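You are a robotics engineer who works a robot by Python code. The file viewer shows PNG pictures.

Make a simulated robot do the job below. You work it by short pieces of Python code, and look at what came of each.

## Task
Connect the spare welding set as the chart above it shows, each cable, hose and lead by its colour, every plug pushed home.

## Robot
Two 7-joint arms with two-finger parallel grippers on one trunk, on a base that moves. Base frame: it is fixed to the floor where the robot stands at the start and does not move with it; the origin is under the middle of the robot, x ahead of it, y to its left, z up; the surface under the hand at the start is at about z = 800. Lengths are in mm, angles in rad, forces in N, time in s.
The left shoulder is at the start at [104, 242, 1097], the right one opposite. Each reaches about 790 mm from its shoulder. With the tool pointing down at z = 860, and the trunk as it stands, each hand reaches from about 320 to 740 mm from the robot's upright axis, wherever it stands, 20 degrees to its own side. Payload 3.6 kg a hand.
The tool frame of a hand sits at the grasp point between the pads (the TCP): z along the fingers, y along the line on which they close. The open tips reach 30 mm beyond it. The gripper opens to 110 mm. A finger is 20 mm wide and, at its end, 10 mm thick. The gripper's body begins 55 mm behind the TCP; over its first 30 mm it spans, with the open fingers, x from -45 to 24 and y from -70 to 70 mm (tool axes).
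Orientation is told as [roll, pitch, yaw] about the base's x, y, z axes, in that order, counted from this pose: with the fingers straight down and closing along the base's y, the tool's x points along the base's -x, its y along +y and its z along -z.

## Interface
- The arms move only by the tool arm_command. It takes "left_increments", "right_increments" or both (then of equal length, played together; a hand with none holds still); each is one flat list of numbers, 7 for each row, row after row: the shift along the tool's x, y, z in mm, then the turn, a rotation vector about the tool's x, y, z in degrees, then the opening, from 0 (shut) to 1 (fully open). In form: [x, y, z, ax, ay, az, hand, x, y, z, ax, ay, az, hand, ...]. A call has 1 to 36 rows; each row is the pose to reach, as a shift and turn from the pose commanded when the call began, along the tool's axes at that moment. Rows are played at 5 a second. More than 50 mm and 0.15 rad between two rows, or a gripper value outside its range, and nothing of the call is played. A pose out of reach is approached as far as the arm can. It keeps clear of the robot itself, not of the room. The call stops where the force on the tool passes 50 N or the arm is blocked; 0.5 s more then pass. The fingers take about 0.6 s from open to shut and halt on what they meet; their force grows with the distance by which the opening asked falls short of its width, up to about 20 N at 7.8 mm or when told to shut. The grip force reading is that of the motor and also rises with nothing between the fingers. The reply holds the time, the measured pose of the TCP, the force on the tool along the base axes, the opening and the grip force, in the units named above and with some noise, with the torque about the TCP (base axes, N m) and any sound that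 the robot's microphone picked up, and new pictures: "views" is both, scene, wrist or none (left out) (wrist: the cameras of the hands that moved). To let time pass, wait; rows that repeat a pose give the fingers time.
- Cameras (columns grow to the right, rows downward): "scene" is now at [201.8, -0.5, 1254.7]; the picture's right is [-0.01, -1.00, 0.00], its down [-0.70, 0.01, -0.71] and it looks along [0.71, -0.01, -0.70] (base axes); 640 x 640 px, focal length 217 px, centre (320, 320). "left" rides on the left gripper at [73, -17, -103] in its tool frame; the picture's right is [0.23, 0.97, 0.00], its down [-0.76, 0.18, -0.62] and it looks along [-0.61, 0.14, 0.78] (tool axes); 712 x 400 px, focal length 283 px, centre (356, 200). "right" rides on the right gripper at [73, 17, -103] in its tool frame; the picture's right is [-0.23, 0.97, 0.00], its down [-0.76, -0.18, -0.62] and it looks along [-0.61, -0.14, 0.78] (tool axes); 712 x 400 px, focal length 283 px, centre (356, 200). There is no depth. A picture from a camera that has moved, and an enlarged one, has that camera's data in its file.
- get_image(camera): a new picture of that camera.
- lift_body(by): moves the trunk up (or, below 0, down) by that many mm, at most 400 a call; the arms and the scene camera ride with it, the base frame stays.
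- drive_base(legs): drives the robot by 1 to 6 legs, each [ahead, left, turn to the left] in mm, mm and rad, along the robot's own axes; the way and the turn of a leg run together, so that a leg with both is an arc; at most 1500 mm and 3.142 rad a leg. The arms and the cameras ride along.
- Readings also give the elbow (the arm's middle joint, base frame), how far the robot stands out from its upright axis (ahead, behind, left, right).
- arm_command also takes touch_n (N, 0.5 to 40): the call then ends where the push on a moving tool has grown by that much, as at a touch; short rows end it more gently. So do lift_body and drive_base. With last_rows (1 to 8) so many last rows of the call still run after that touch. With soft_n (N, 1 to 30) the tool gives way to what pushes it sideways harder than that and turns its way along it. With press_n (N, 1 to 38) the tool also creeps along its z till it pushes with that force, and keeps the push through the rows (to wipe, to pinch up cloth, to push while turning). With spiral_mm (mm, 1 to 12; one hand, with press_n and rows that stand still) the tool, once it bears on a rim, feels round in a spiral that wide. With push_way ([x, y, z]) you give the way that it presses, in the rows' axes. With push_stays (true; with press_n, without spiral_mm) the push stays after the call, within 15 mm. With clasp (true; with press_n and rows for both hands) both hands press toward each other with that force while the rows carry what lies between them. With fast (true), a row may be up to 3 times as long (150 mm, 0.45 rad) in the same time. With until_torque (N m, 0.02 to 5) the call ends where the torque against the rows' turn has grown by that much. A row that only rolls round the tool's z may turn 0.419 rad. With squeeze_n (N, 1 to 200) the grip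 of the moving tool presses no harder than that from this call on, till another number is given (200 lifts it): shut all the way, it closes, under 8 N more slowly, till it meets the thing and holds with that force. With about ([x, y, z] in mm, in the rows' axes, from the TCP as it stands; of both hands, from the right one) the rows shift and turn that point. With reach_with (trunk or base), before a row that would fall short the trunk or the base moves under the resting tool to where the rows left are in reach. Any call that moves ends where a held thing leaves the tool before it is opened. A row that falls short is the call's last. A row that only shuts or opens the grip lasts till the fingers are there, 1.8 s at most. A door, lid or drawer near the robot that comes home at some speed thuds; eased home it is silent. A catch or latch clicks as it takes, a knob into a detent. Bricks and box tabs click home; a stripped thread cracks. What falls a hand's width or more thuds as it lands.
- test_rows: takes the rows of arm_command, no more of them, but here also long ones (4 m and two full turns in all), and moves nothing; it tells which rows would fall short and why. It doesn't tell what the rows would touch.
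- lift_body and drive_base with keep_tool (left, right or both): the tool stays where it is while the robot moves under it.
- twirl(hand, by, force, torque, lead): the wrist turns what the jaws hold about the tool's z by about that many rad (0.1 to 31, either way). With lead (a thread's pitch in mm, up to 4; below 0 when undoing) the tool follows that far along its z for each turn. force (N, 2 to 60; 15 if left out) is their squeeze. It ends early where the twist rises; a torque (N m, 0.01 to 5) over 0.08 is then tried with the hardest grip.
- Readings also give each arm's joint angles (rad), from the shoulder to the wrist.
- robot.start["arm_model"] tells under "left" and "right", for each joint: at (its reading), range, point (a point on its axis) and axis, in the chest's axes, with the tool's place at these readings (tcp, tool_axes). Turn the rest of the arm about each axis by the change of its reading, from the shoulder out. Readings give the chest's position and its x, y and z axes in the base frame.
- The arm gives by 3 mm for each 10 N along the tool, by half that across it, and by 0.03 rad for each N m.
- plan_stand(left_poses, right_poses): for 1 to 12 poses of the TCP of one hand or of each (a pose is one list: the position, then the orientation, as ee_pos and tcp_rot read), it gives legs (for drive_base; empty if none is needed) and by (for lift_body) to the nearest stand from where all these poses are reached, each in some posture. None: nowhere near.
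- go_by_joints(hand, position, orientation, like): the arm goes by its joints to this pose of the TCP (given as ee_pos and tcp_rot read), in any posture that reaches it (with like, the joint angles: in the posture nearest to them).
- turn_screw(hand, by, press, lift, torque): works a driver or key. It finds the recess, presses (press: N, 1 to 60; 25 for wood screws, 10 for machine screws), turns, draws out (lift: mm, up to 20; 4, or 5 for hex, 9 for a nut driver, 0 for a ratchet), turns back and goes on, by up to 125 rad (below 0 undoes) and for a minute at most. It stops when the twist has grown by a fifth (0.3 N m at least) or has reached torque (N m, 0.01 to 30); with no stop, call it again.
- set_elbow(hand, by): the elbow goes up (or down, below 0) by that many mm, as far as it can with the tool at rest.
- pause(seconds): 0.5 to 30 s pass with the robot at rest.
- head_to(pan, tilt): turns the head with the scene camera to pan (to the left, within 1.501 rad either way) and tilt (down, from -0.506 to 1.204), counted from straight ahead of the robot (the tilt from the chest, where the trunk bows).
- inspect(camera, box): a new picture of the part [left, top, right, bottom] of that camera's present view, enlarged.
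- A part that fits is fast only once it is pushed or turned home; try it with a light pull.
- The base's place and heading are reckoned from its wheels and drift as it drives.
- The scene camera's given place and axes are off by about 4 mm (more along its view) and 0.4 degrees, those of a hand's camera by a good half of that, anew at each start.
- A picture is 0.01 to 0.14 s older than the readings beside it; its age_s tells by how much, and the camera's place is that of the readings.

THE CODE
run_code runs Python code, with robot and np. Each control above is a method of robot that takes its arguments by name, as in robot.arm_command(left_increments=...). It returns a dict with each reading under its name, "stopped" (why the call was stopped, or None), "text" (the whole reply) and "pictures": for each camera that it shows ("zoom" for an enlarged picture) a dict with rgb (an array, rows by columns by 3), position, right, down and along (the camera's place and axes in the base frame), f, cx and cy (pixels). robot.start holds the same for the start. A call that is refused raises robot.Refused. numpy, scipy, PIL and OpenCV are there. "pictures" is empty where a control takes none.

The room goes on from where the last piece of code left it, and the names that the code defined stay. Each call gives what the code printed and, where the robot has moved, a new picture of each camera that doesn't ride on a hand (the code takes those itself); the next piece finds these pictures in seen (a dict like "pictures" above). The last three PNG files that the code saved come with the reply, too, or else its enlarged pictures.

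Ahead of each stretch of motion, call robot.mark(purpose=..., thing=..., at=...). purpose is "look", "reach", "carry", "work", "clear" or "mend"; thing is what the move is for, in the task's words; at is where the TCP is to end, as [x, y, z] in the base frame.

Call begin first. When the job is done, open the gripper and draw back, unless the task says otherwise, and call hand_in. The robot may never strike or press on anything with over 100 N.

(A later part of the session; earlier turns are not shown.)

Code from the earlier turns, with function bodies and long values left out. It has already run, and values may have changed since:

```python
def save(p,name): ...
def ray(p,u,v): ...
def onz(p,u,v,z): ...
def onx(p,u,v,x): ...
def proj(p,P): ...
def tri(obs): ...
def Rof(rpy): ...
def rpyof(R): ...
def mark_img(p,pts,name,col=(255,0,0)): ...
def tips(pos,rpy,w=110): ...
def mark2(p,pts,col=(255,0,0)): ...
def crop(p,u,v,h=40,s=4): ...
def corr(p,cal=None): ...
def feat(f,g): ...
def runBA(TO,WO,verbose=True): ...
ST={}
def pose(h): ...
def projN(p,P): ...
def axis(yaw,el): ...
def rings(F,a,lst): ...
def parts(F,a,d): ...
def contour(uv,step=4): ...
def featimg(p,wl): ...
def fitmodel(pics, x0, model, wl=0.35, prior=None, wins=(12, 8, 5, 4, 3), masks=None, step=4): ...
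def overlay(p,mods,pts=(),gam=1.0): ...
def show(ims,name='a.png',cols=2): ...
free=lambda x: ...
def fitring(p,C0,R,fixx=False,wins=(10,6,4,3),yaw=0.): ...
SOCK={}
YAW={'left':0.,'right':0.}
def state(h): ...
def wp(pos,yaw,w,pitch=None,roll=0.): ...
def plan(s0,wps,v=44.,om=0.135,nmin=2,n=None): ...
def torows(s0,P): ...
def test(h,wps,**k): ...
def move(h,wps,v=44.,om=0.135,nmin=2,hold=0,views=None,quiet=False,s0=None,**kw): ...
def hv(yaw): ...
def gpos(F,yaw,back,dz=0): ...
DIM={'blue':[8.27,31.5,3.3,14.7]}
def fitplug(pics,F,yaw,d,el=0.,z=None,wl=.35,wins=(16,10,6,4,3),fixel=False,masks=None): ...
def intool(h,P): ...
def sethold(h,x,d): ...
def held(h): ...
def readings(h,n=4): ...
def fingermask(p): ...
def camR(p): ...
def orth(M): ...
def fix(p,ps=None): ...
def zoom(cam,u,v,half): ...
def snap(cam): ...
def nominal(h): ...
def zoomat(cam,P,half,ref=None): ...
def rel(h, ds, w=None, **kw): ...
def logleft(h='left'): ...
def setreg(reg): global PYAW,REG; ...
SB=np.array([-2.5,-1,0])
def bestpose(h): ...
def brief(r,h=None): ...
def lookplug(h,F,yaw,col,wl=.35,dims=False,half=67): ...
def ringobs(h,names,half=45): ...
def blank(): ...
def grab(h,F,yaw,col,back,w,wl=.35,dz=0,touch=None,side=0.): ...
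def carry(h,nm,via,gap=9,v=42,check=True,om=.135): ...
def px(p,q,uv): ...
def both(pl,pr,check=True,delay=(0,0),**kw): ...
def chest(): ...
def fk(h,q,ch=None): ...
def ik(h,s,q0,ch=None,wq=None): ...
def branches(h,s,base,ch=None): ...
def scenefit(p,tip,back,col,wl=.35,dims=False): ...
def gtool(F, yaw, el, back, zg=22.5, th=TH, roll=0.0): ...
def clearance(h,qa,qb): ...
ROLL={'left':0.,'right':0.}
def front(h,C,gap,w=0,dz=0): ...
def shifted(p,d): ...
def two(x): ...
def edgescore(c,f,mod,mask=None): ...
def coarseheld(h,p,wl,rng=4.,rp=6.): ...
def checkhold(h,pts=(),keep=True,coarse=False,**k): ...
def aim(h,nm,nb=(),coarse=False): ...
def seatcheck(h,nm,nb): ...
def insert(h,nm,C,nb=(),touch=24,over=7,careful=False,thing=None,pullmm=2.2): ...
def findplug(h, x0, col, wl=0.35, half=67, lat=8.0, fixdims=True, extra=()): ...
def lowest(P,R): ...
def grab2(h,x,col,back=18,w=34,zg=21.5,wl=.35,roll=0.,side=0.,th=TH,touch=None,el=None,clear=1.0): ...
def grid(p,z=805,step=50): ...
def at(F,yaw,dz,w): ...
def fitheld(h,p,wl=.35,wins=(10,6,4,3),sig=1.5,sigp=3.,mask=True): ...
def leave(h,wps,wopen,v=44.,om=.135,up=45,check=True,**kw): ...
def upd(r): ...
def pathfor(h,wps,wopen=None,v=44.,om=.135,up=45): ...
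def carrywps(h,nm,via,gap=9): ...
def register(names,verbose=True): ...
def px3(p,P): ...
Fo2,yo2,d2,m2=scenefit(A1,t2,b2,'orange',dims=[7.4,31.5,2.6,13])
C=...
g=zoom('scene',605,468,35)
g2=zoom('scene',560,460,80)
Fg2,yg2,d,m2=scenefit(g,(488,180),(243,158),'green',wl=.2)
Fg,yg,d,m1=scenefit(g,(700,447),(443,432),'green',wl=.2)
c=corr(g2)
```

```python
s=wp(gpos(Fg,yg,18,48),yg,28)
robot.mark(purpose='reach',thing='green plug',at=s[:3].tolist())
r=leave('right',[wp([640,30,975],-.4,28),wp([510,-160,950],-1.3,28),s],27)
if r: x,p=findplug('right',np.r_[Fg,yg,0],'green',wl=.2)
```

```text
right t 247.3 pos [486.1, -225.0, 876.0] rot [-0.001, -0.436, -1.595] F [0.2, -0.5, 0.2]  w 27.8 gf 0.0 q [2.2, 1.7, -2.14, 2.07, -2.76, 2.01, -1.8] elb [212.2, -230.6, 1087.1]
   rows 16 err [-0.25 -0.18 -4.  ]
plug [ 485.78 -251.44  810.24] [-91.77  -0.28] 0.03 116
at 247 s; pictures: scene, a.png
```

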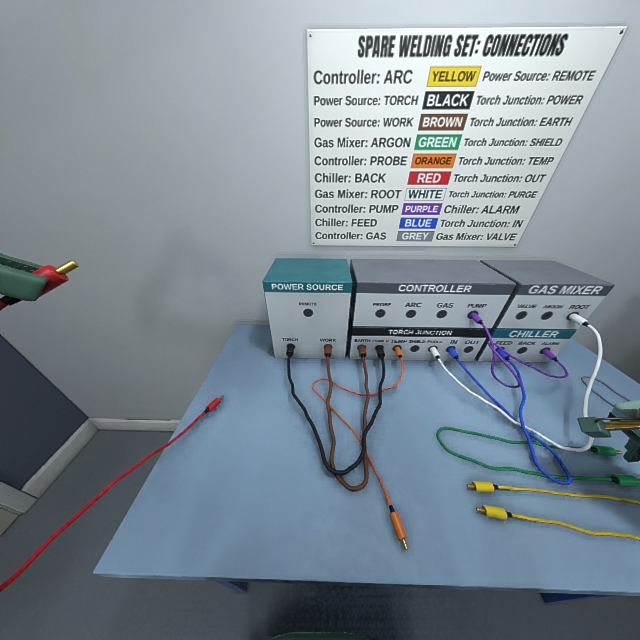

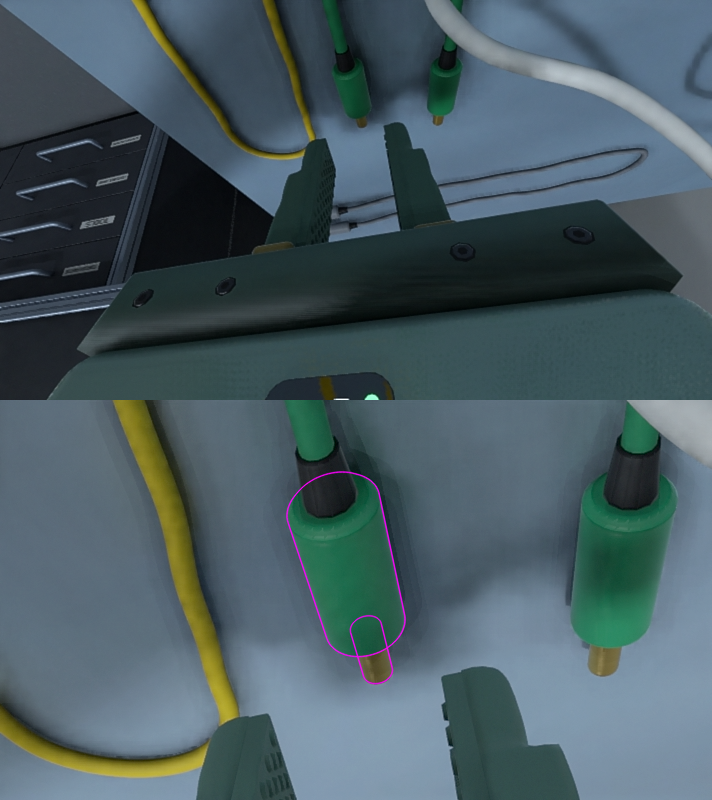

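```python
x[4]=0
robot.mark(purpose='reach',thing='green plug',at=gpos(x[:3],x[3],18).tolist())
grab2('right',x,'green',w=27,wl=.2)
```

```text
TCP [ 486.61 -224.36  832.88] lifted 3.1
right t 249.7 pos [486.8, -220.9, 834.5] rot [-0.004, -0.437, -1.604] F [1.1, 0.2, 1.3]  w 15.7 gf 19.6 q [2.14, 1.66, -2.23, 2.03, -2.71, 1.82, -1.62] elb [224.8, -233.7, 1086.6]
expected [-14.98  -0.35  31.96]
coarse [-15.98  -0.35  33.96] 25.0
held F [-16.38  34.22] pitch 25.2 e 0.33 102
at 250 s; pictures: scene, a.png
```

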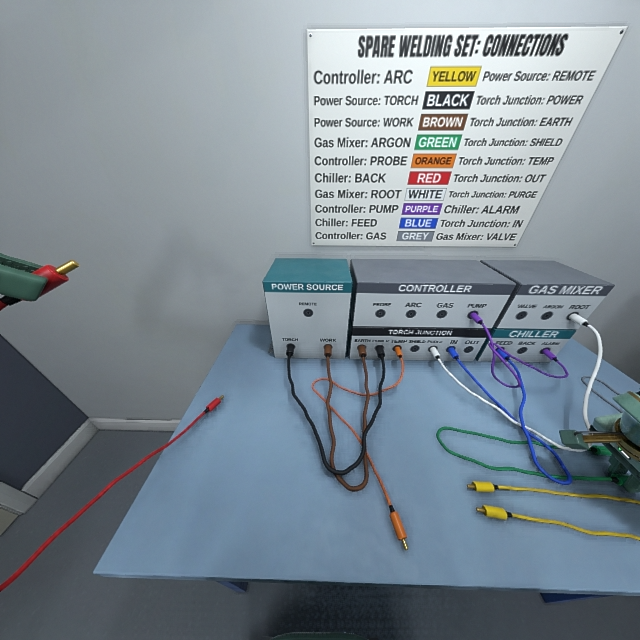

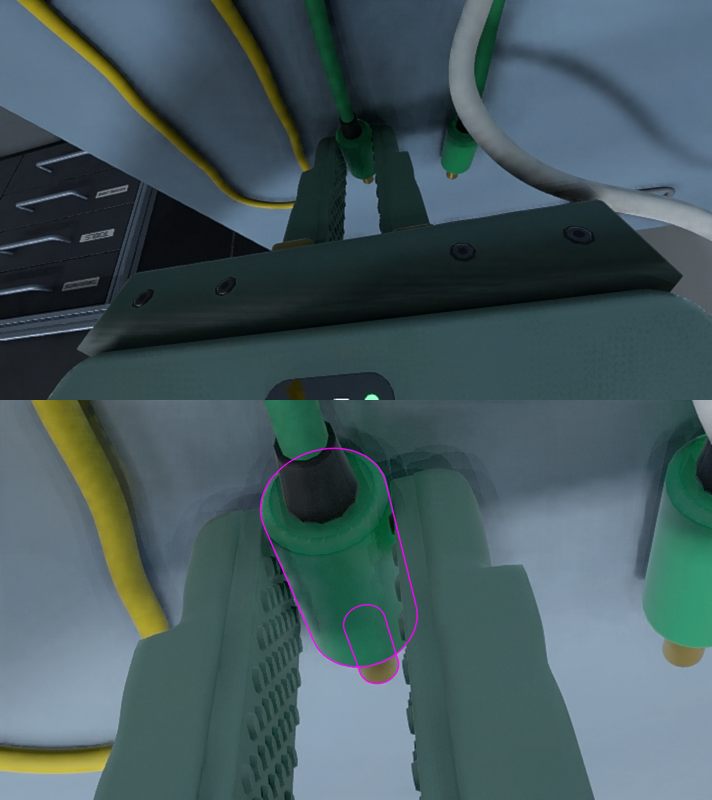

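```python
wps=[wp([475,-226,852],-1.63,0),wp([418,-222,868],-1.8,0),wp([425,-200,935],-1.7,0),wp([470,-140,1000],-1.4,0)]
t=test('right',wps,v=30)
if 'every row is in reach' in t['text']:
    robot.mark(purpose='carry',thing='green plug to SHIELD',at=front('right',SOCK['SHIELD'],9)[:3].tolist())
    r=move('right',wps,v=30)
    a=zoom('scene',535,460,105);show([a['rgb']],'b.png',1)
```

```text
10 every row is in reach
right t 251.5 pos [422.2, -206.0, 928.3] rot [0.004, -0.43, -1.718] F [0.4, -0.4, 0.7]  w 0.0 gf 15.6 q [1.71, 1.87, -1.53, 2.3, -2.72, 2.2, -1.78] elb [162.4, -225.1, 1115.4]
  STOP: stopped in row 7 (right hand): the held thing left the tool; the commanded pose is now the measured one []
   rows 10 err [-47.8 -66.  -71.7]
at 252 s; pictures: scene, b.png
```

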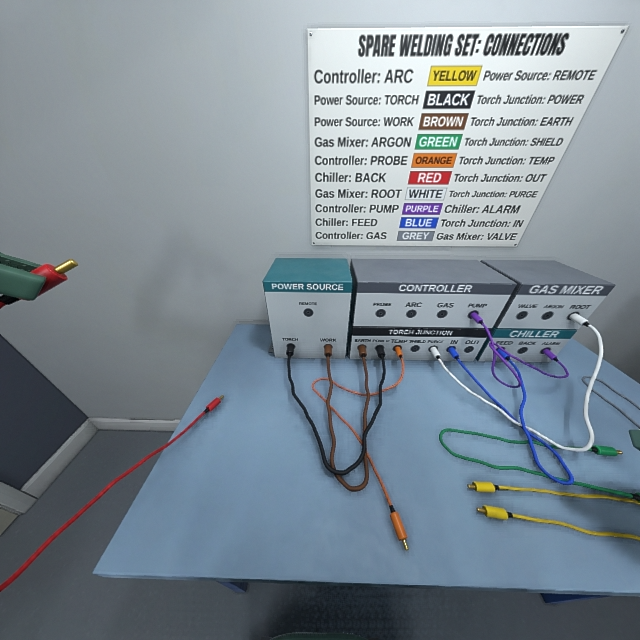

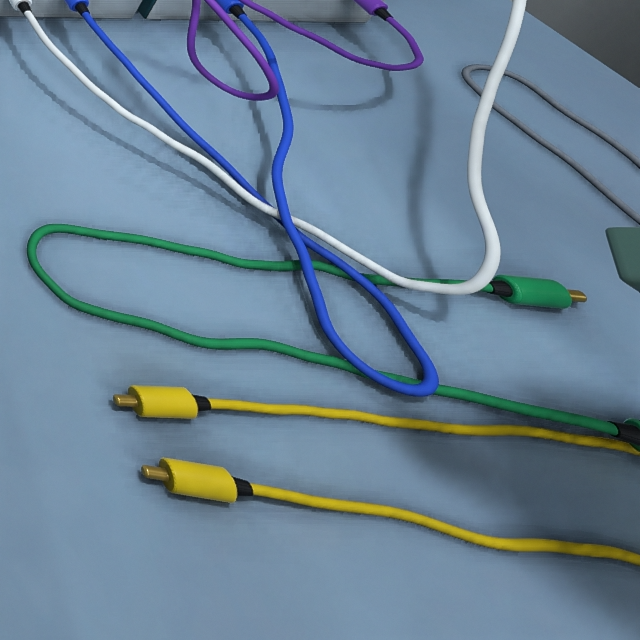

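```python
print(r['text'])
YAW['right']=-1.72
a=snap('right');b=zoomat('right',[463,-235,811],70)
show([a['rgb'],b['rgb']],'a.png',1)
```

```text
t: 251.5
left_ee_pos: [465.0, 583.0, 1217.6]
left_tcp_rot: [0.005, -0.826, -0.851]
left_contact_force: [-0.1, -0.1, -0.1]
left_moment: [0.01, -0.02, -0.02]
left_grip_width: 15.8
left_grip_force: 19.5
left_joint angles: [2.386, 1.438, -1.157, 2.243, 2.721, -1.707, 0.723]
left_elbow: [258.4, 871.1, 1153.3]
right_ee_pos: [422.2, -206.0, 928.3]
right_tcp_rot: [0.004, -0.43, -1.718]
right_contact_force: [0.4, -0.4, 0.7]
right_moment: [0.02, 0.03, -0.02]
right_grip_width: 0.0
right_grip_force: 15.6
right_joint angles: [1.714, 1.866, -1.529, 2.302, -2.716, 2.201, -1.78]
right_elbow: [162.4, -225.1, 1115.4]
right joints allow a turn about the tool's z of: [4.887, -1.396]
trunk travel left (down, up): [-225.0, 538.0]
robot x, y, heading: [115.9, 323.3, 0.015]
stands out: [386.0, 310.0, 615.0, 612.0]
chest position: [196.5, 323.8, 1110.4]
chest axes: [[0.9746, 0.0147, -0.2235], [-0.0148, 0.9999, 0.001], [0.2235, 0.0023, 0.9747]]
head pan, tilt: [-0.002, 0.602]
stops so far: 1
stopped in row 7 (right hand): the held thing left the tool; the commanded pose is now the measured one
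at 252 s; pictures: a.png
```

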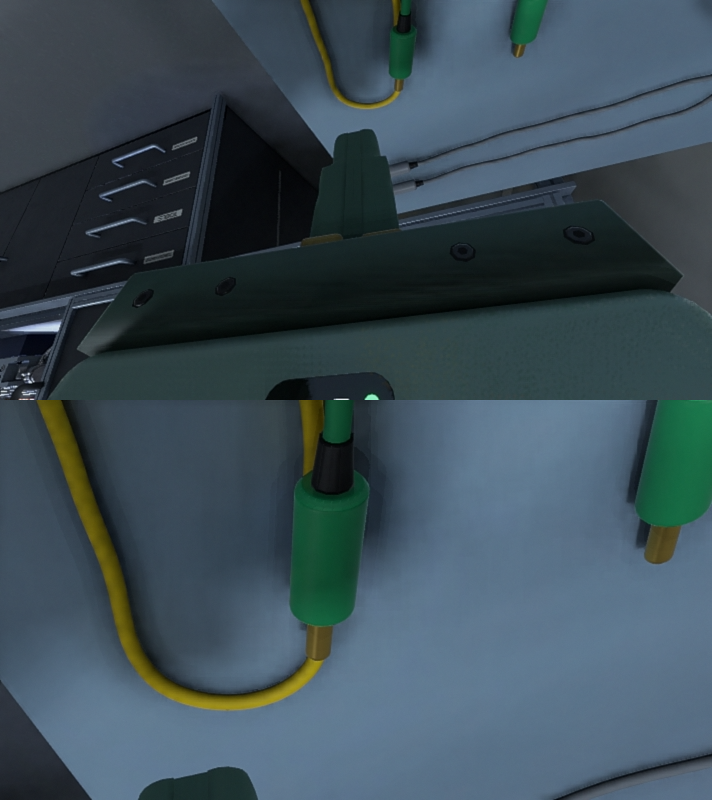

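```python
c=corr(b);T=onz(c,319,255,811.5);B=onz(c,331,85,811.5);a_=T-B;print(T,B);yg=np.arctan2(a_[1],a_[0]);Fg=T-hv(yg)*14.7
xx,e,n=fitplug([b],Fg,yg,DIM['green'],z=811.5,fixel=True,wl=.2,wins=(10,7,5,4,3));print(xx,np.degrees(xx[3]),e,n)
Fg=xx[:3];yg=xx[3]
s=wp(gpos(Fg,yg,18,40),yg,30)
robot.mark(purpose='mend',thing='green plug that slipped',at=s[:3].tolist())
r=move('right',[s],v=25)
x,p=findplug('right',np.r_[Fg,yg,0],'green',wl=.2)
```

```text
[ 444.93 -275.71  811.5 ] [ 458.29 -227.95  811.5 ]
[ 449.   -259.93  811.51   -1.86    0.  ] -106.48781441191393 0.5116971302691389 96
right t 253.2 pos [457.3, -233.5, 870.0] rot [-0.007, -0.435, -1.851] F [0.4, -0.5, 0.0]  w 29.9 gf 0.0 q [1.67, 1.72, -1.68, 2.06, -2.67, 2.0, -1.56] elb [208.9, -230.4, 1105.9]
   rows 5 err [ 0.41 -0.23 -2.  ]
plug [ 449.67 -254.05  816.91] [-106.76    2.6 ] 0.04 122
at 253 s; pictures: scene, a.png
```

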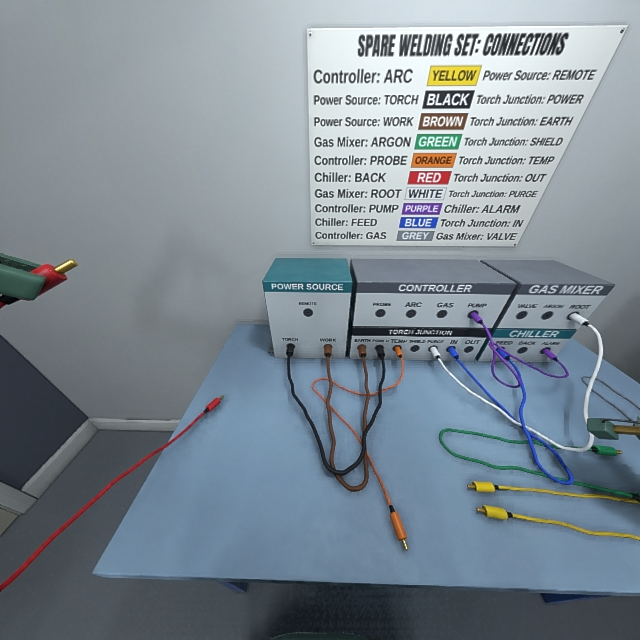

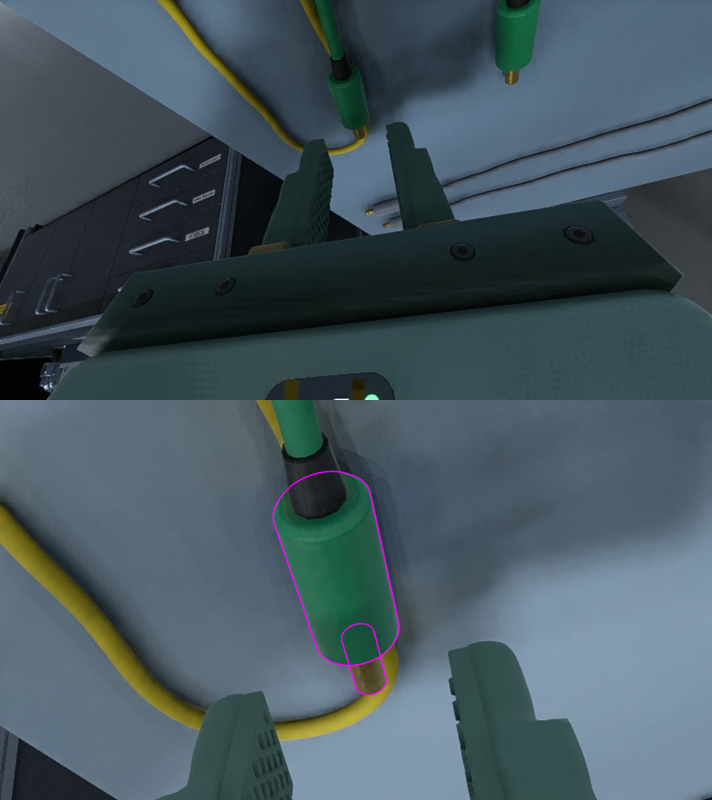

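```python
robot.mark(purpose='mend',thing='green plug that slipped',at=gpos(x[:3],x[3],18).tolist())
grab2('right',x,'green',w=28,wl=.2,zg=19.5,back=17)
```

```text
TCP [ 457.17 -229.14  833.42] lifted 0
right t 255.0 pos [457.6, -227.7, 835.2] rot [0.006, -0.482, -1.868] F [0.3, -0.4, 0.0]  w 15.6 gf 19.8 q [1.61, 1.66, -1.75, 2.05, -2.7, 1.9, -1.4] elb [227.2, -232.3, 1100.7]
expected [-15.41  -0.35  26.68]
coarse [-15.41  -0.35  28.68] 25.0
held F [-15.37  28.6 ] pitch 24.7 e 0.47 102
at 255 s; pictures: scene, a.png
```

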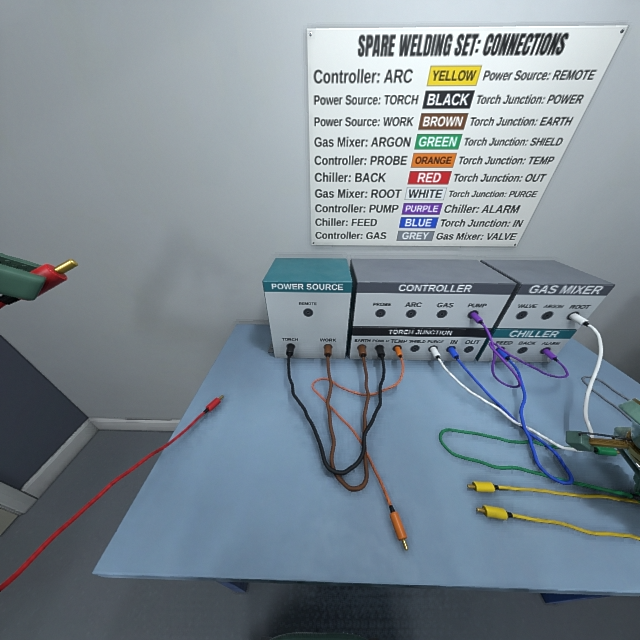

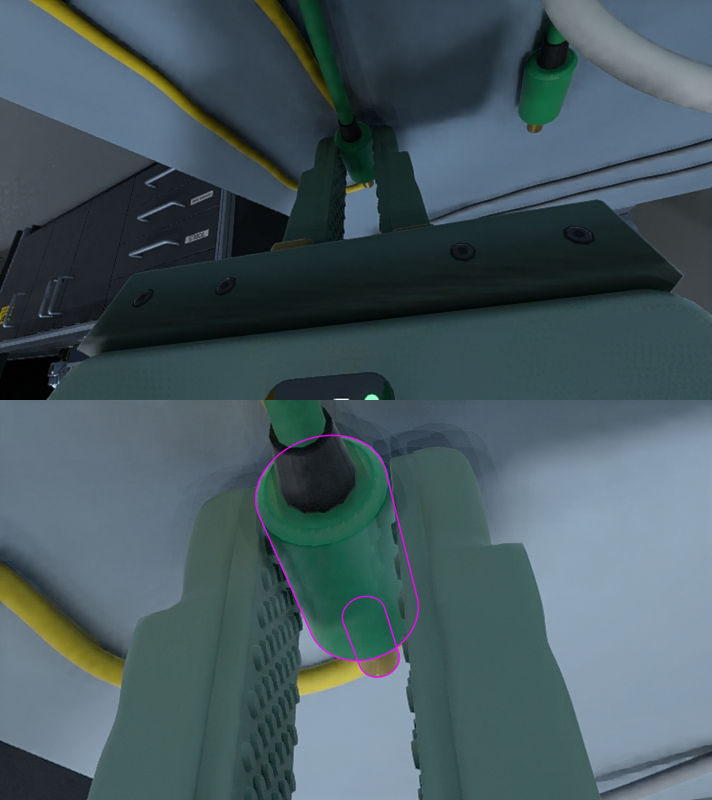

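```python
wps=[wp([445,-228,848],-1.92,0,pitch=.48),wp([385,-205,858],-2.15,0,pitch=.48),wp([385,-195,905],-2.1,0,pitch=.5)]
t=test('right',wps,v=22)
if 'every row is in reach' in t['text']:
    robot.mark(purpose='carry',thing='green plug to SHIELD',at=front('right',SOCK['SHIELD'],9)[:3].tolist())
    r=move('right',wps,v=22)
    a=zoom('scene',535,460,105);show([a['rgb'],snap('right')['rgb']],'b.png',1)
```

```text
8 every row is in reach
right t 257.0 pos [386.7, -194.7, 903.9] rot [0.003, -0.504, -2.104] F [0.1, -0.5, 0.0]  w 15.6 gf 20.5 q [1.57, 1.84, -1.54, 2.32, -2.76, 2.3, -1.39] elb [170.7, -228.5, 1124.8]
   rows 8 err [ 1.7  0.3 -1.1]
at 257 s; pictures: scene, b.png
```

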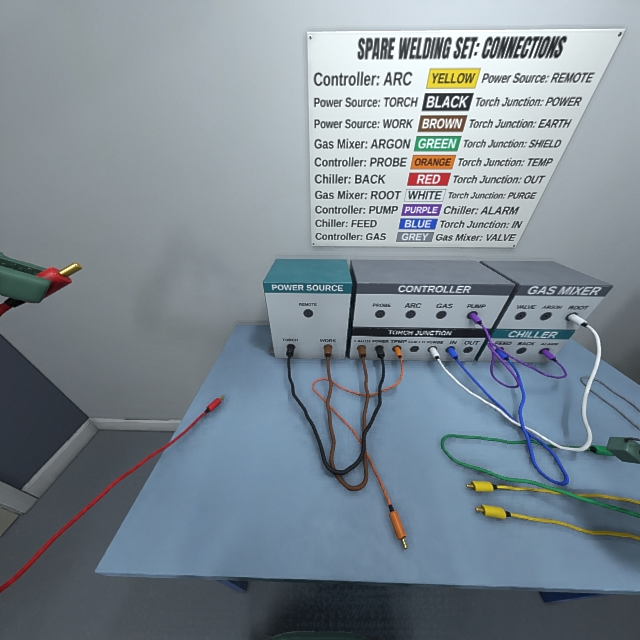

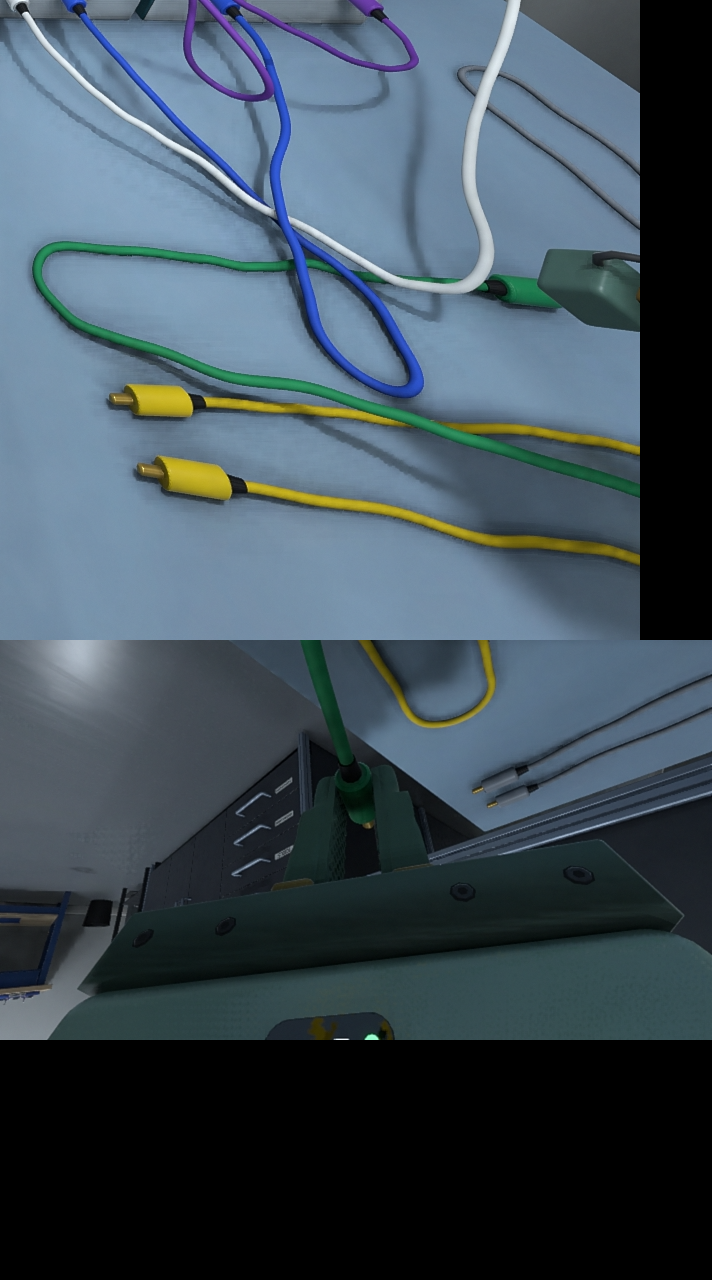

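```python
ROLL['right']=0.
r=carry('right','SHIELD',[wp([470,-170,965],-1.8,0,pitch=.47),wp([585,-70,1010],-1.1,0),wp([675,30,950],-.35,0)],v=36)
if r and not r['stopped']: C,ok=aim('right','SHIELD',['GAS','ARC','OUT'])
```

```text
right t 262.0 pos [744.2, 56.5, 873.8] rot [0.004, -0.435, -0.001] F [1.2, -0.3, -0.3]  w 15.6 gf 19.7 q [1.49, 0.84, -1.33, 1.65, -2.53, 1.53, -2.76] elb [440.9, -128.9, 1042.4]
   rows 19 err [-2.09 -0.12  1.64]
held F [-15.78  28.68] pitch 23.7 e 0.48 103
OUT [ 793.92 -101.83  852.8 ] d [-2.03 -1.52  0.2 ] 0.05 72
SHIELD ring [793.85  55.81 852.85] 0.19 29 | from neighbours [794.07  54.7  852.8 ] | map [796.1   56.22 852.6 ] | tip [786.47  56.54 855.01]
  use [793.96  55.26 852.83] tip->hole [ 7.49 -1.28 -2.18] OK
at 262 s; pictures: scene, a.png
```

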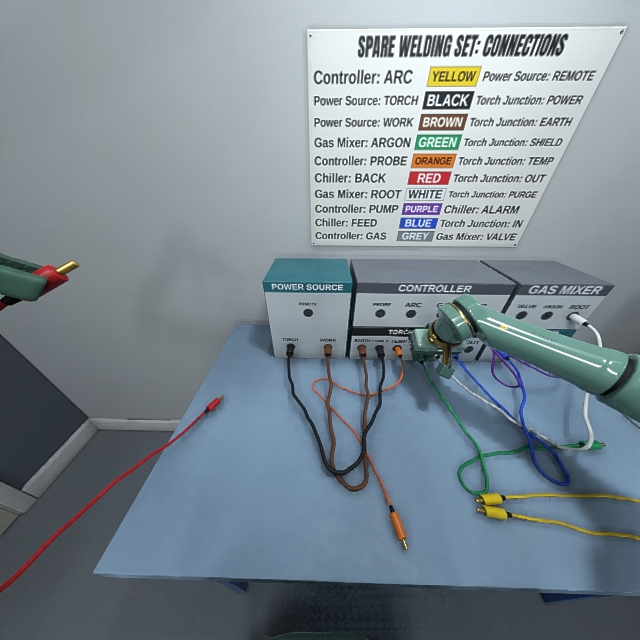

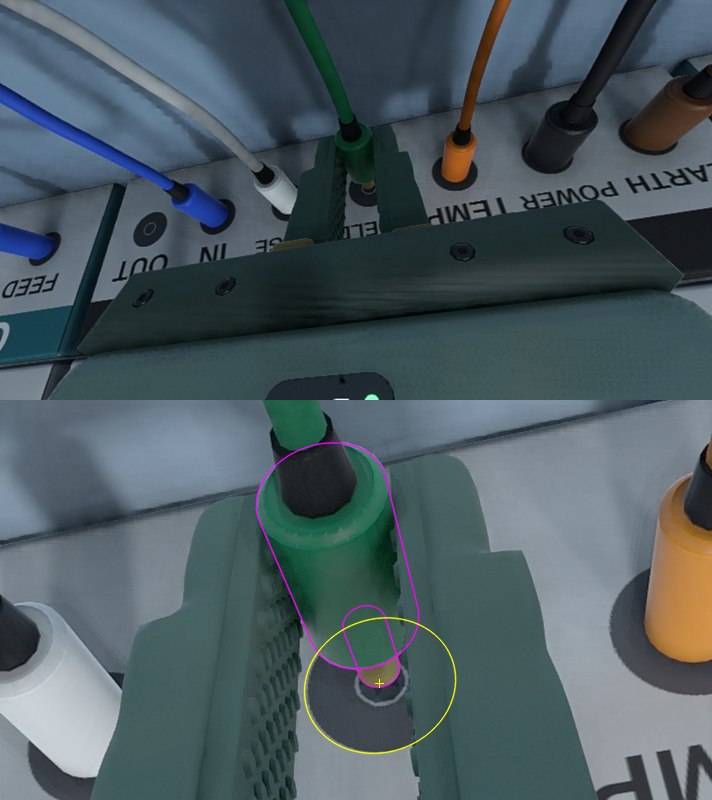

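```python
C[1]=55.6
r=insert('right','SHIELD',C,['OUT'],touch=24,over=7)
```

```text
right t 264.7 pos [768.3, 57.4, 873.2] rot [0.008, -0.4, -0.005] F [-15.5, 1.3, 2.0]  w 15.6 gf 20.0 q [1.63, 0.78, -1.51, 1.48, -2.37, 1.43, -2.77] elb [462.2, -113.3, 1071.5]
  STOP: None ['heard: snap']
  gap to panel -0.5
right t 265.7 pos [768.3, 56.5, 871.6] rot [0.004, -0.414, 0.0] F [6.4, 1.1, -1.1] [5.23, 0.89, -0.21] M [0.03, -0.16, 0.04] w 15.6 | None []
held F [-15.84  28.69] pitch 23.6 e 0.53 83
OUT [ 793.74 -101.4   852.18] d [-2.21 -1.09 -0.42] 0.09 72
  face - socket [ 0.7   0.88 -0.32]
at 266 s; pictures: scene, a.png
```

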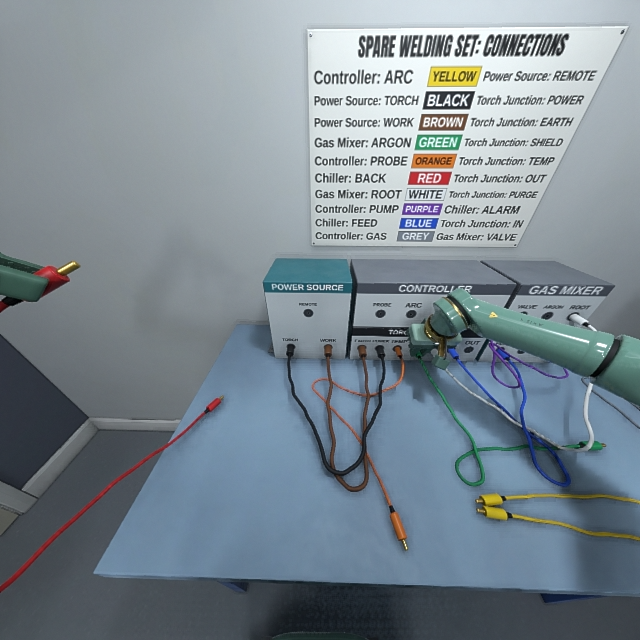

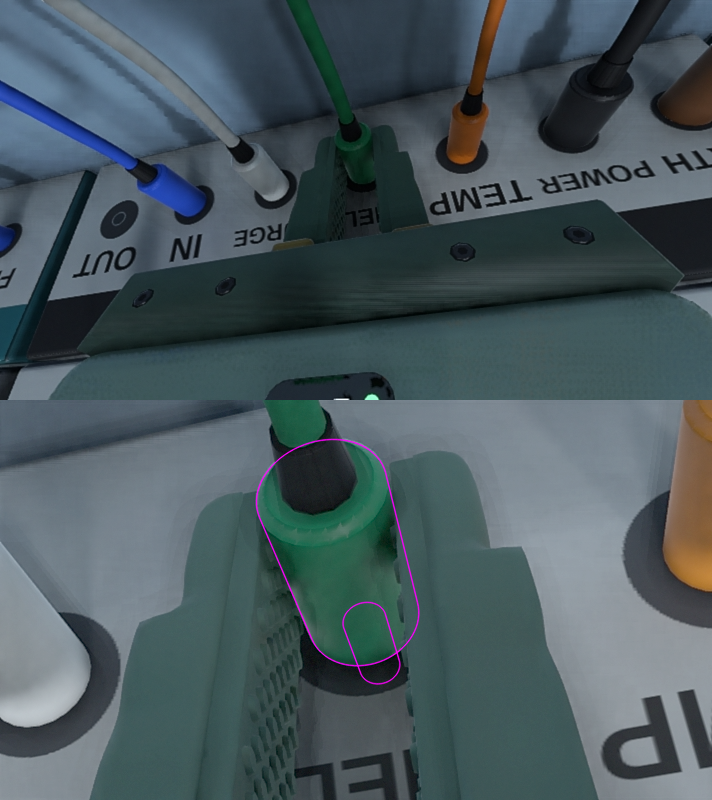

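```python
o=zoom('scene',400,528,28)
show([o['rgb']],'a.png',1)
qn=np.array(ST['right_joint angles'])
yo2=np.radians(194);s=wp(gpos(Fo2,yo2,18,48),yo2,30)
bs=branches('right',s,[2.12,0.82,-2.15,2.3]);print(bs)
for v in ([700,56,960],[650,70,990],[620,80,1020],[600,100,1040]):
    q,e=ik('right',wp(v,0,27),qn);print(v,q,round(e,2),[clearance('right',q,np.array(b)) for b in bs])
```

```text
[[2.06, 0.5, -2.06, 2.21, -1.56, 1.48, 0.83], [2.06, 0.5, -2.06, 2.21, 2.44, -1.48, -1.46]]
[700, 56, 960] [ 1.74  0.97 -1.43  1.88 -2.43  1.69 -2.72] 0.0 [(77, 850, 395), (78, 840, 394)]
[650, 70, 990] [ 1.79  1.03 -1.38  2.08 -2.45  1.84 -2.66] 0.0 [(122, 853, 395), (128, 842, 394)]
[620, 80, 1020] [ 1.85  1.04 -1.33  2.18 -2.43  1.96 -2.65] 0.0 [(147, 853, 394), (160, 843, 394)]
[600, 100, 1040] [ 1.89  0.99 -1.3   2.23 -2.43  2.06 -2.62] 0.0 [(163, 853, 393), (171, 844, 394)]
at 266 s; pictures: a.png
```

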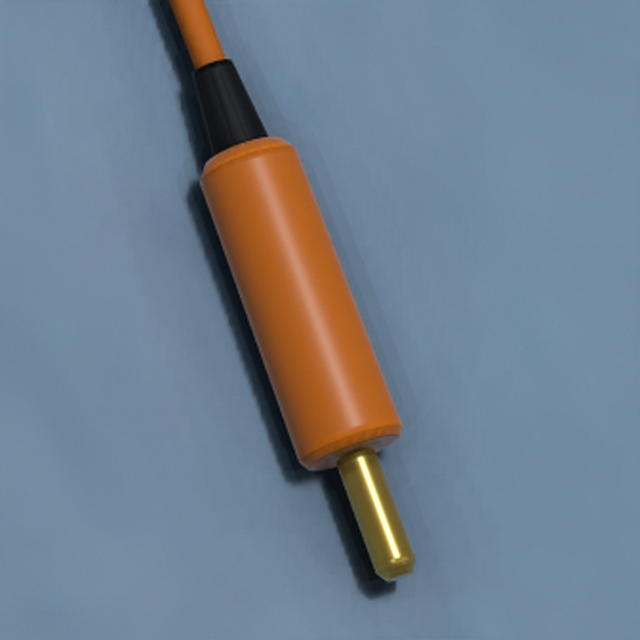

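```python
Fo2,yo2,d,m=scenefit(o,(397,577),(250,165),'orange');yo2=yo2%(2*np.pi)
s=wp(gpos(Fo2,yo2,18,48),yo2,30)
robot.mark(purpose='reach',thing='second orange plug',at=s[:3].tolist())
r=leave('right',[wp([675,70,975],0,30)],27)
if r and not r['stopped']:
    qB=[2.06,0.5,-2.06,2.21,2.44,-1.48,-1.46];print(clearance('right',np.array(ST['right_joint angles']),np.array(qB)))
    r=upd(robot.go_by_joints(hand='right',position=s[:3].tolist(),orientation=[0,float(s[4]),float(yo2-2*np.pi)],like=qB));YAW['right']=yo2;brief(r,'right')
    x,p=findplug('right',np.r_[Fo2,yo2,0],'orange')
```

```text
orange F [399.94 198.08 810.45] yaw -167.3 e 0.13 246
right t 268.4 pos [675.7, 70.9, 975.1] rot [0.0, -0.431, 0.002] F [-0.4, 0.1, 0.9]  w 29.6 gf 0.0 q [1.85, 0.98, -1.51, 1.98, -2.39, 1.72, -2.64] elb [422.0, -161.2, 1119.5]
   rows 6 err [0.7 0.9 0.1]
(101, 841, 393)
right t 274.1 pos [438.8, 208.6, 881.5] rot [-0.006, -0.407, -2.917] F [25.3, 16.7, -1.3]  w 26.8 gf 0.1 q [2.09, 0.5, -2.06, 2.2, 2.43, -1.45, -1.46] elb [497.9, -41.3, 1178.2]
  STOP: None ['heard: pop']
plug [385.45 189.68 806.38] [199.42  -2.8 ] 0.32 68
at 274 s; pictures: scene, a.png
```

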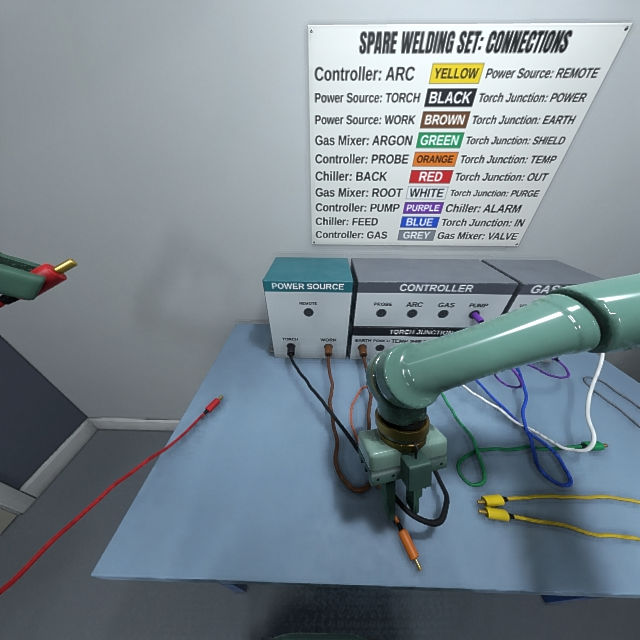

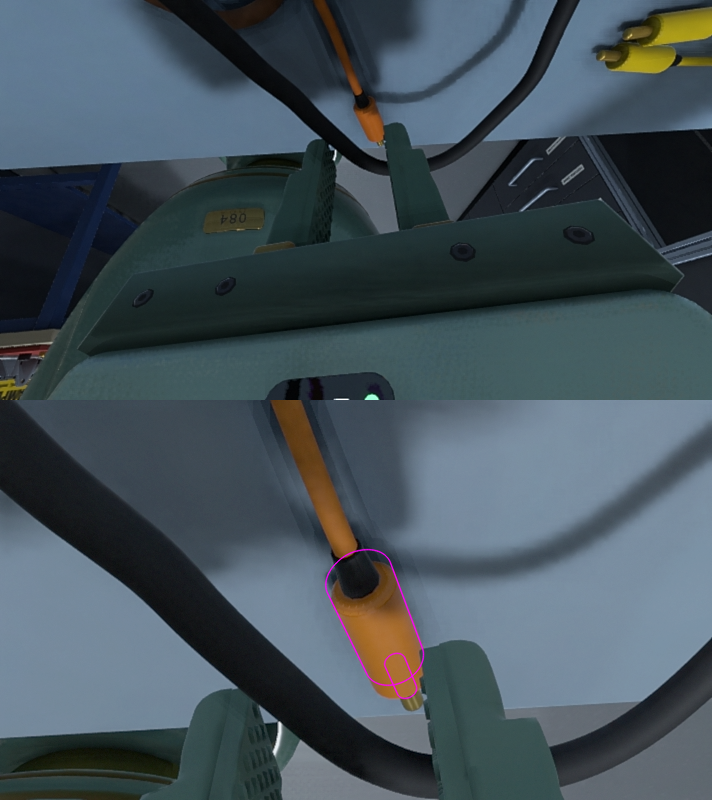

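```python
print(r['text'])
a=zoom('scene',385,450,110);b=zoom('scene',410,490,55);c_=zoom('scene',330,350,60);l=snap('left')
show([a['rgb'],b['rgb']],'a.png',2);show([c_['rgb']],'b.png',1);show([l['rgb']],'c.png',1)
```

```text
t: 274.1
left_ee_pos: [469.7, 587.2, 1216.7]
left_tcp_rot: [-0.002, -0.826, -0.845]
left_contact_force: [-0.7, -0.3, -0.6]
left_moment: [-0.02, -0.01, -0.02]
left_grip_width: 15.8
left_grip_force: 20.2
left_joint angles: [2.351, 1.436, -1.119, 2.241, 2.723, -1.714, 0.728]
left_elbow: [258.5, 873.3, 1153.9]
right_ee_pos: [438.8, 208.6, 881.5]
right_tcp_rot: [-0.006, -0.407, -2.917]
right_contact_force: [25.3, 16.7, -1.3]
right_moment: [0.34, -0.54, 0.05]
right_grip_width: 26.8
right_grip_force: 0.1
right_joint angles: [2.093, 0.499, -2.061, 2.201, 2.429, -1.454, -1.459]
right_elbow: [497.9, -41.3, 1178.2]
trunk travel left (down, up): [-227.0, 537.0]
robot x, y, heading: [116.1, 323.5, 0.015]
stands out: [458.0, 310.0, 618.0, 437.0]
chest position: [200.9, 325.6, 1111.1]
chest axes: [[0.9737, 0.0139, -0.2273], [-0.0148, 0.9999, -0.002], [0.2273, 0.0053, 0.9738]]
head pan, tilt: [0.0, 0.602]
heard: pop
stops so far: 1
at 274 s; pictures: a.png, b.png, c.png
```

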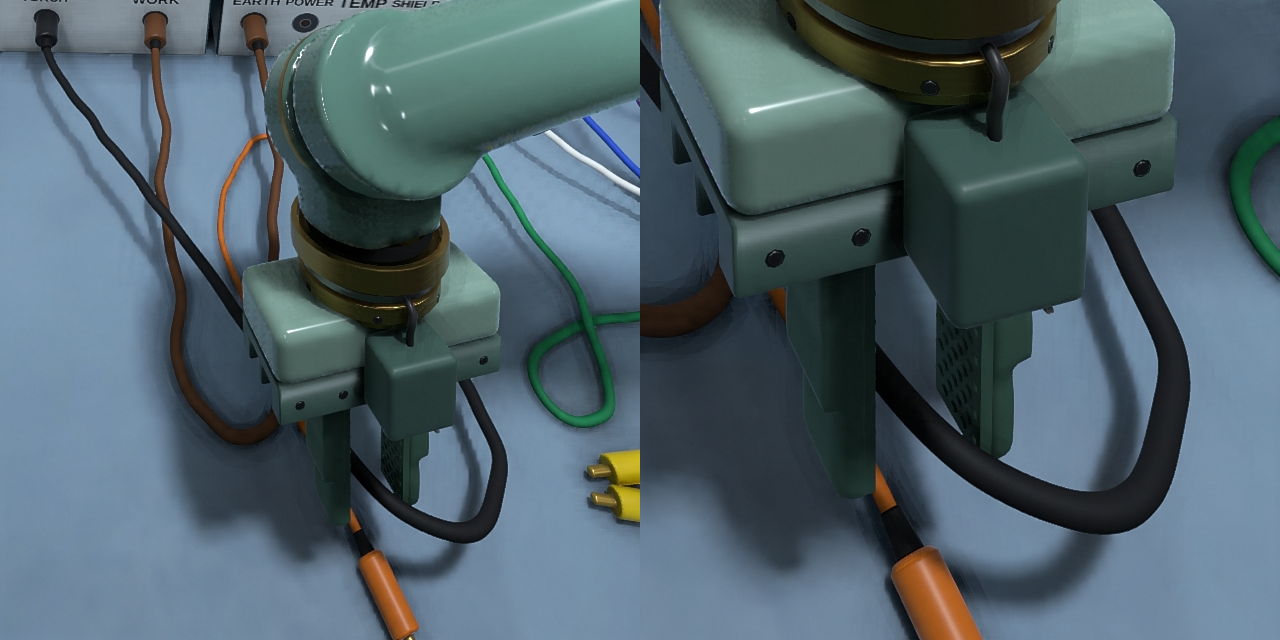

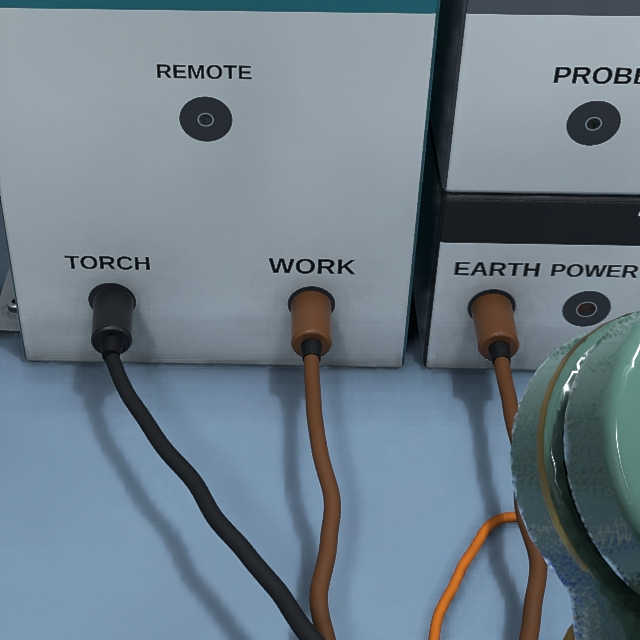

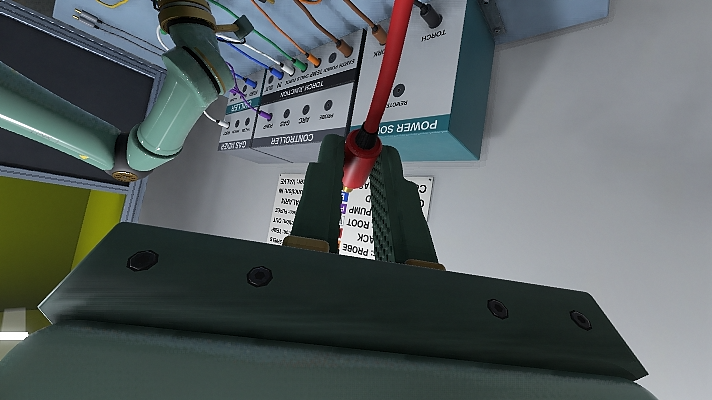

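```python
r=upd(robot.pause(seconds=0.5));brief(r,'right');print(r.get('right_mean force'))
l=zoom('left',235,35,70);h_=snap('right');h2=zoom('right',390,150,80)
show([l['rgb'],h_['rgb'],h2['rgb']],'a.png',1)
```

```text
right t 275.0 pos [432.7, 205.6, 881.9] rot [-0.002, -0.42, -2.92] F [15.5, 9.8, -1.5] [20.21, 13.0, -1.28] w 27.9 gf 0.0 q [2.09, 0.5, -2.07, 2.21, 2.44, -1.46, -1.46] elb [500.7, -38.2, 1174.8]
[20.21, 13.0, -1.28]
at 275 s; pictures: scene, a.png
```

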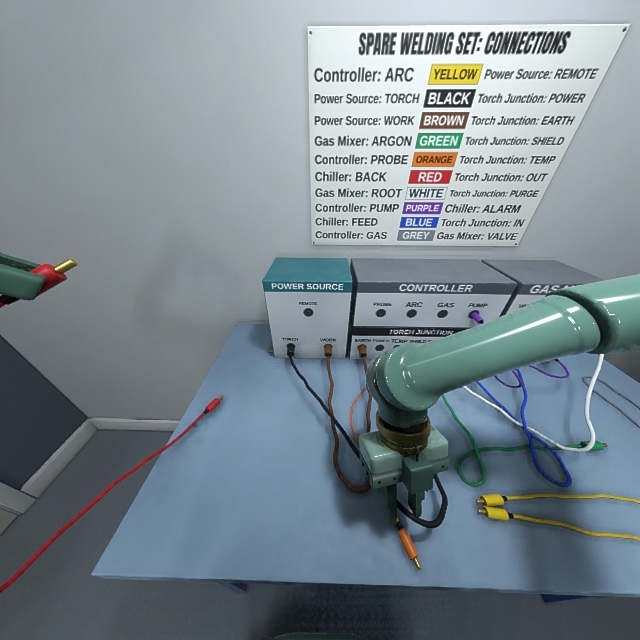

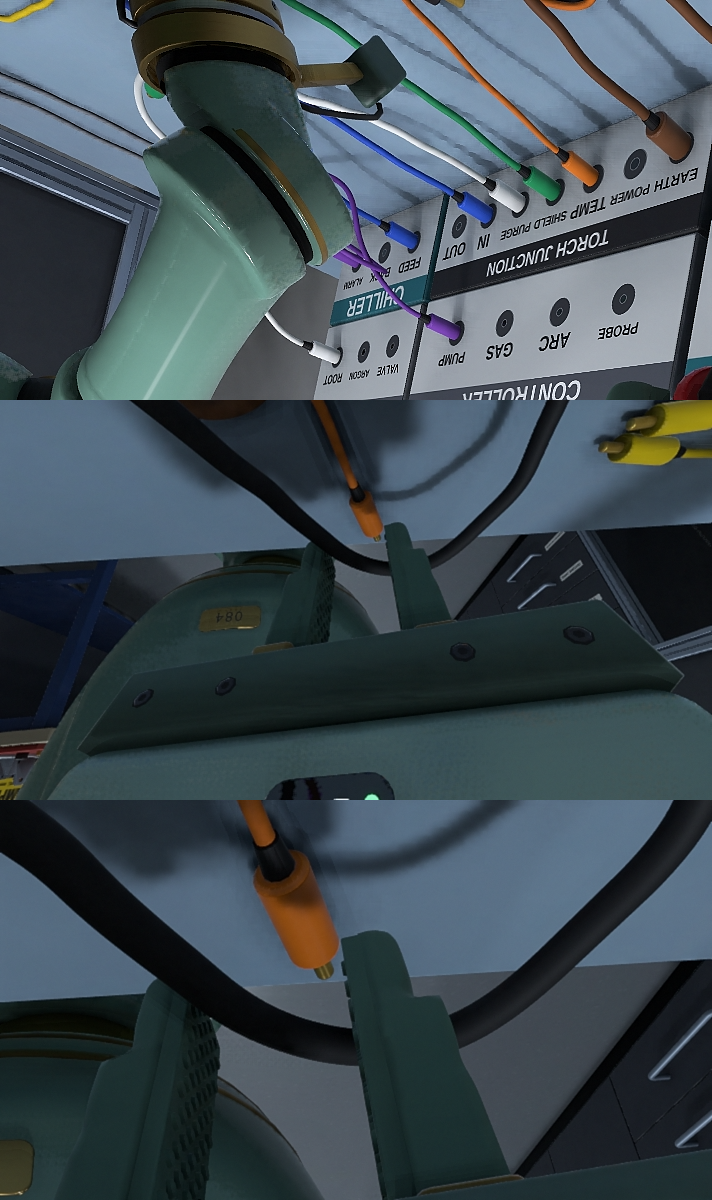

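```python
u=np.array([.84,.54,0])
robot.mark(purpose='mend',thing='black cable caught on the finger',at=(pose('right')[0]+u*70).tolist())
r=rel('right',[u*8,u*22,u*40,u*58,u*70,u*70],w=[30,30,30,42,60,60])
h_=snap('right');a=zoom('scene',385,450,110)
show([h_['rgb'],a['rgb']],'a.png',1)
```

```text
right t 276.6 pos [485.4, 243.8, 876.6] rot [0.001, -0.443, -2.918] F [-1.0, -0.2, 0.8] None M [0.03, 0.05, 0.12] w 59.8 | None []
at 277 s; pictures: scene, a.png
```

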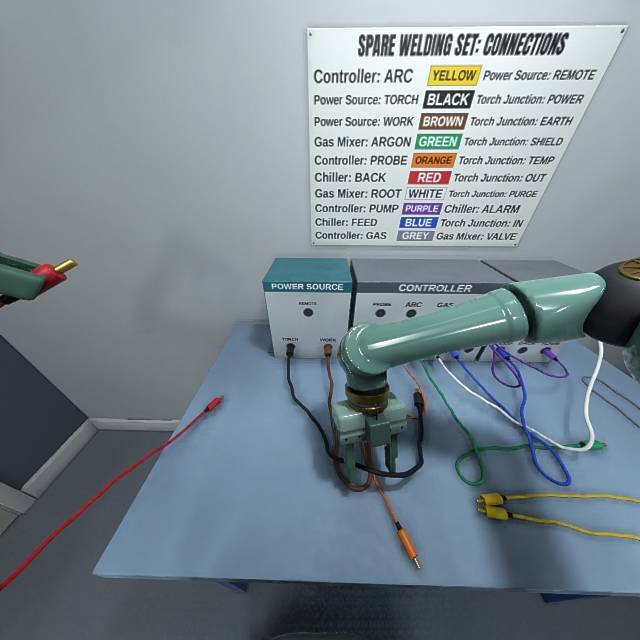

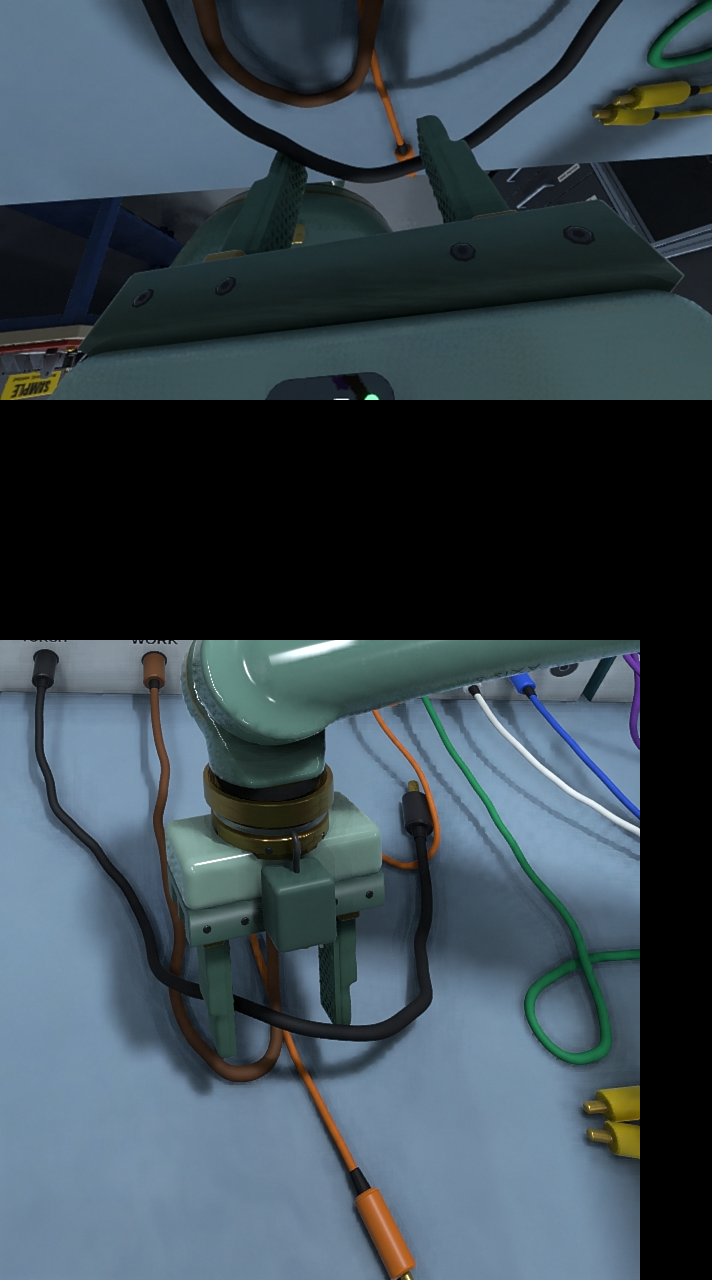

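```python
h2=zoom('right',290,160,45);a=zoom('scene',352,465,22)
print(h2['rgb'].shape)
show([h2['rgb'],a['rgb']],'a.png',1)
```

```text
(400, 712, 3)
at 277 s; pictures: a.png
```

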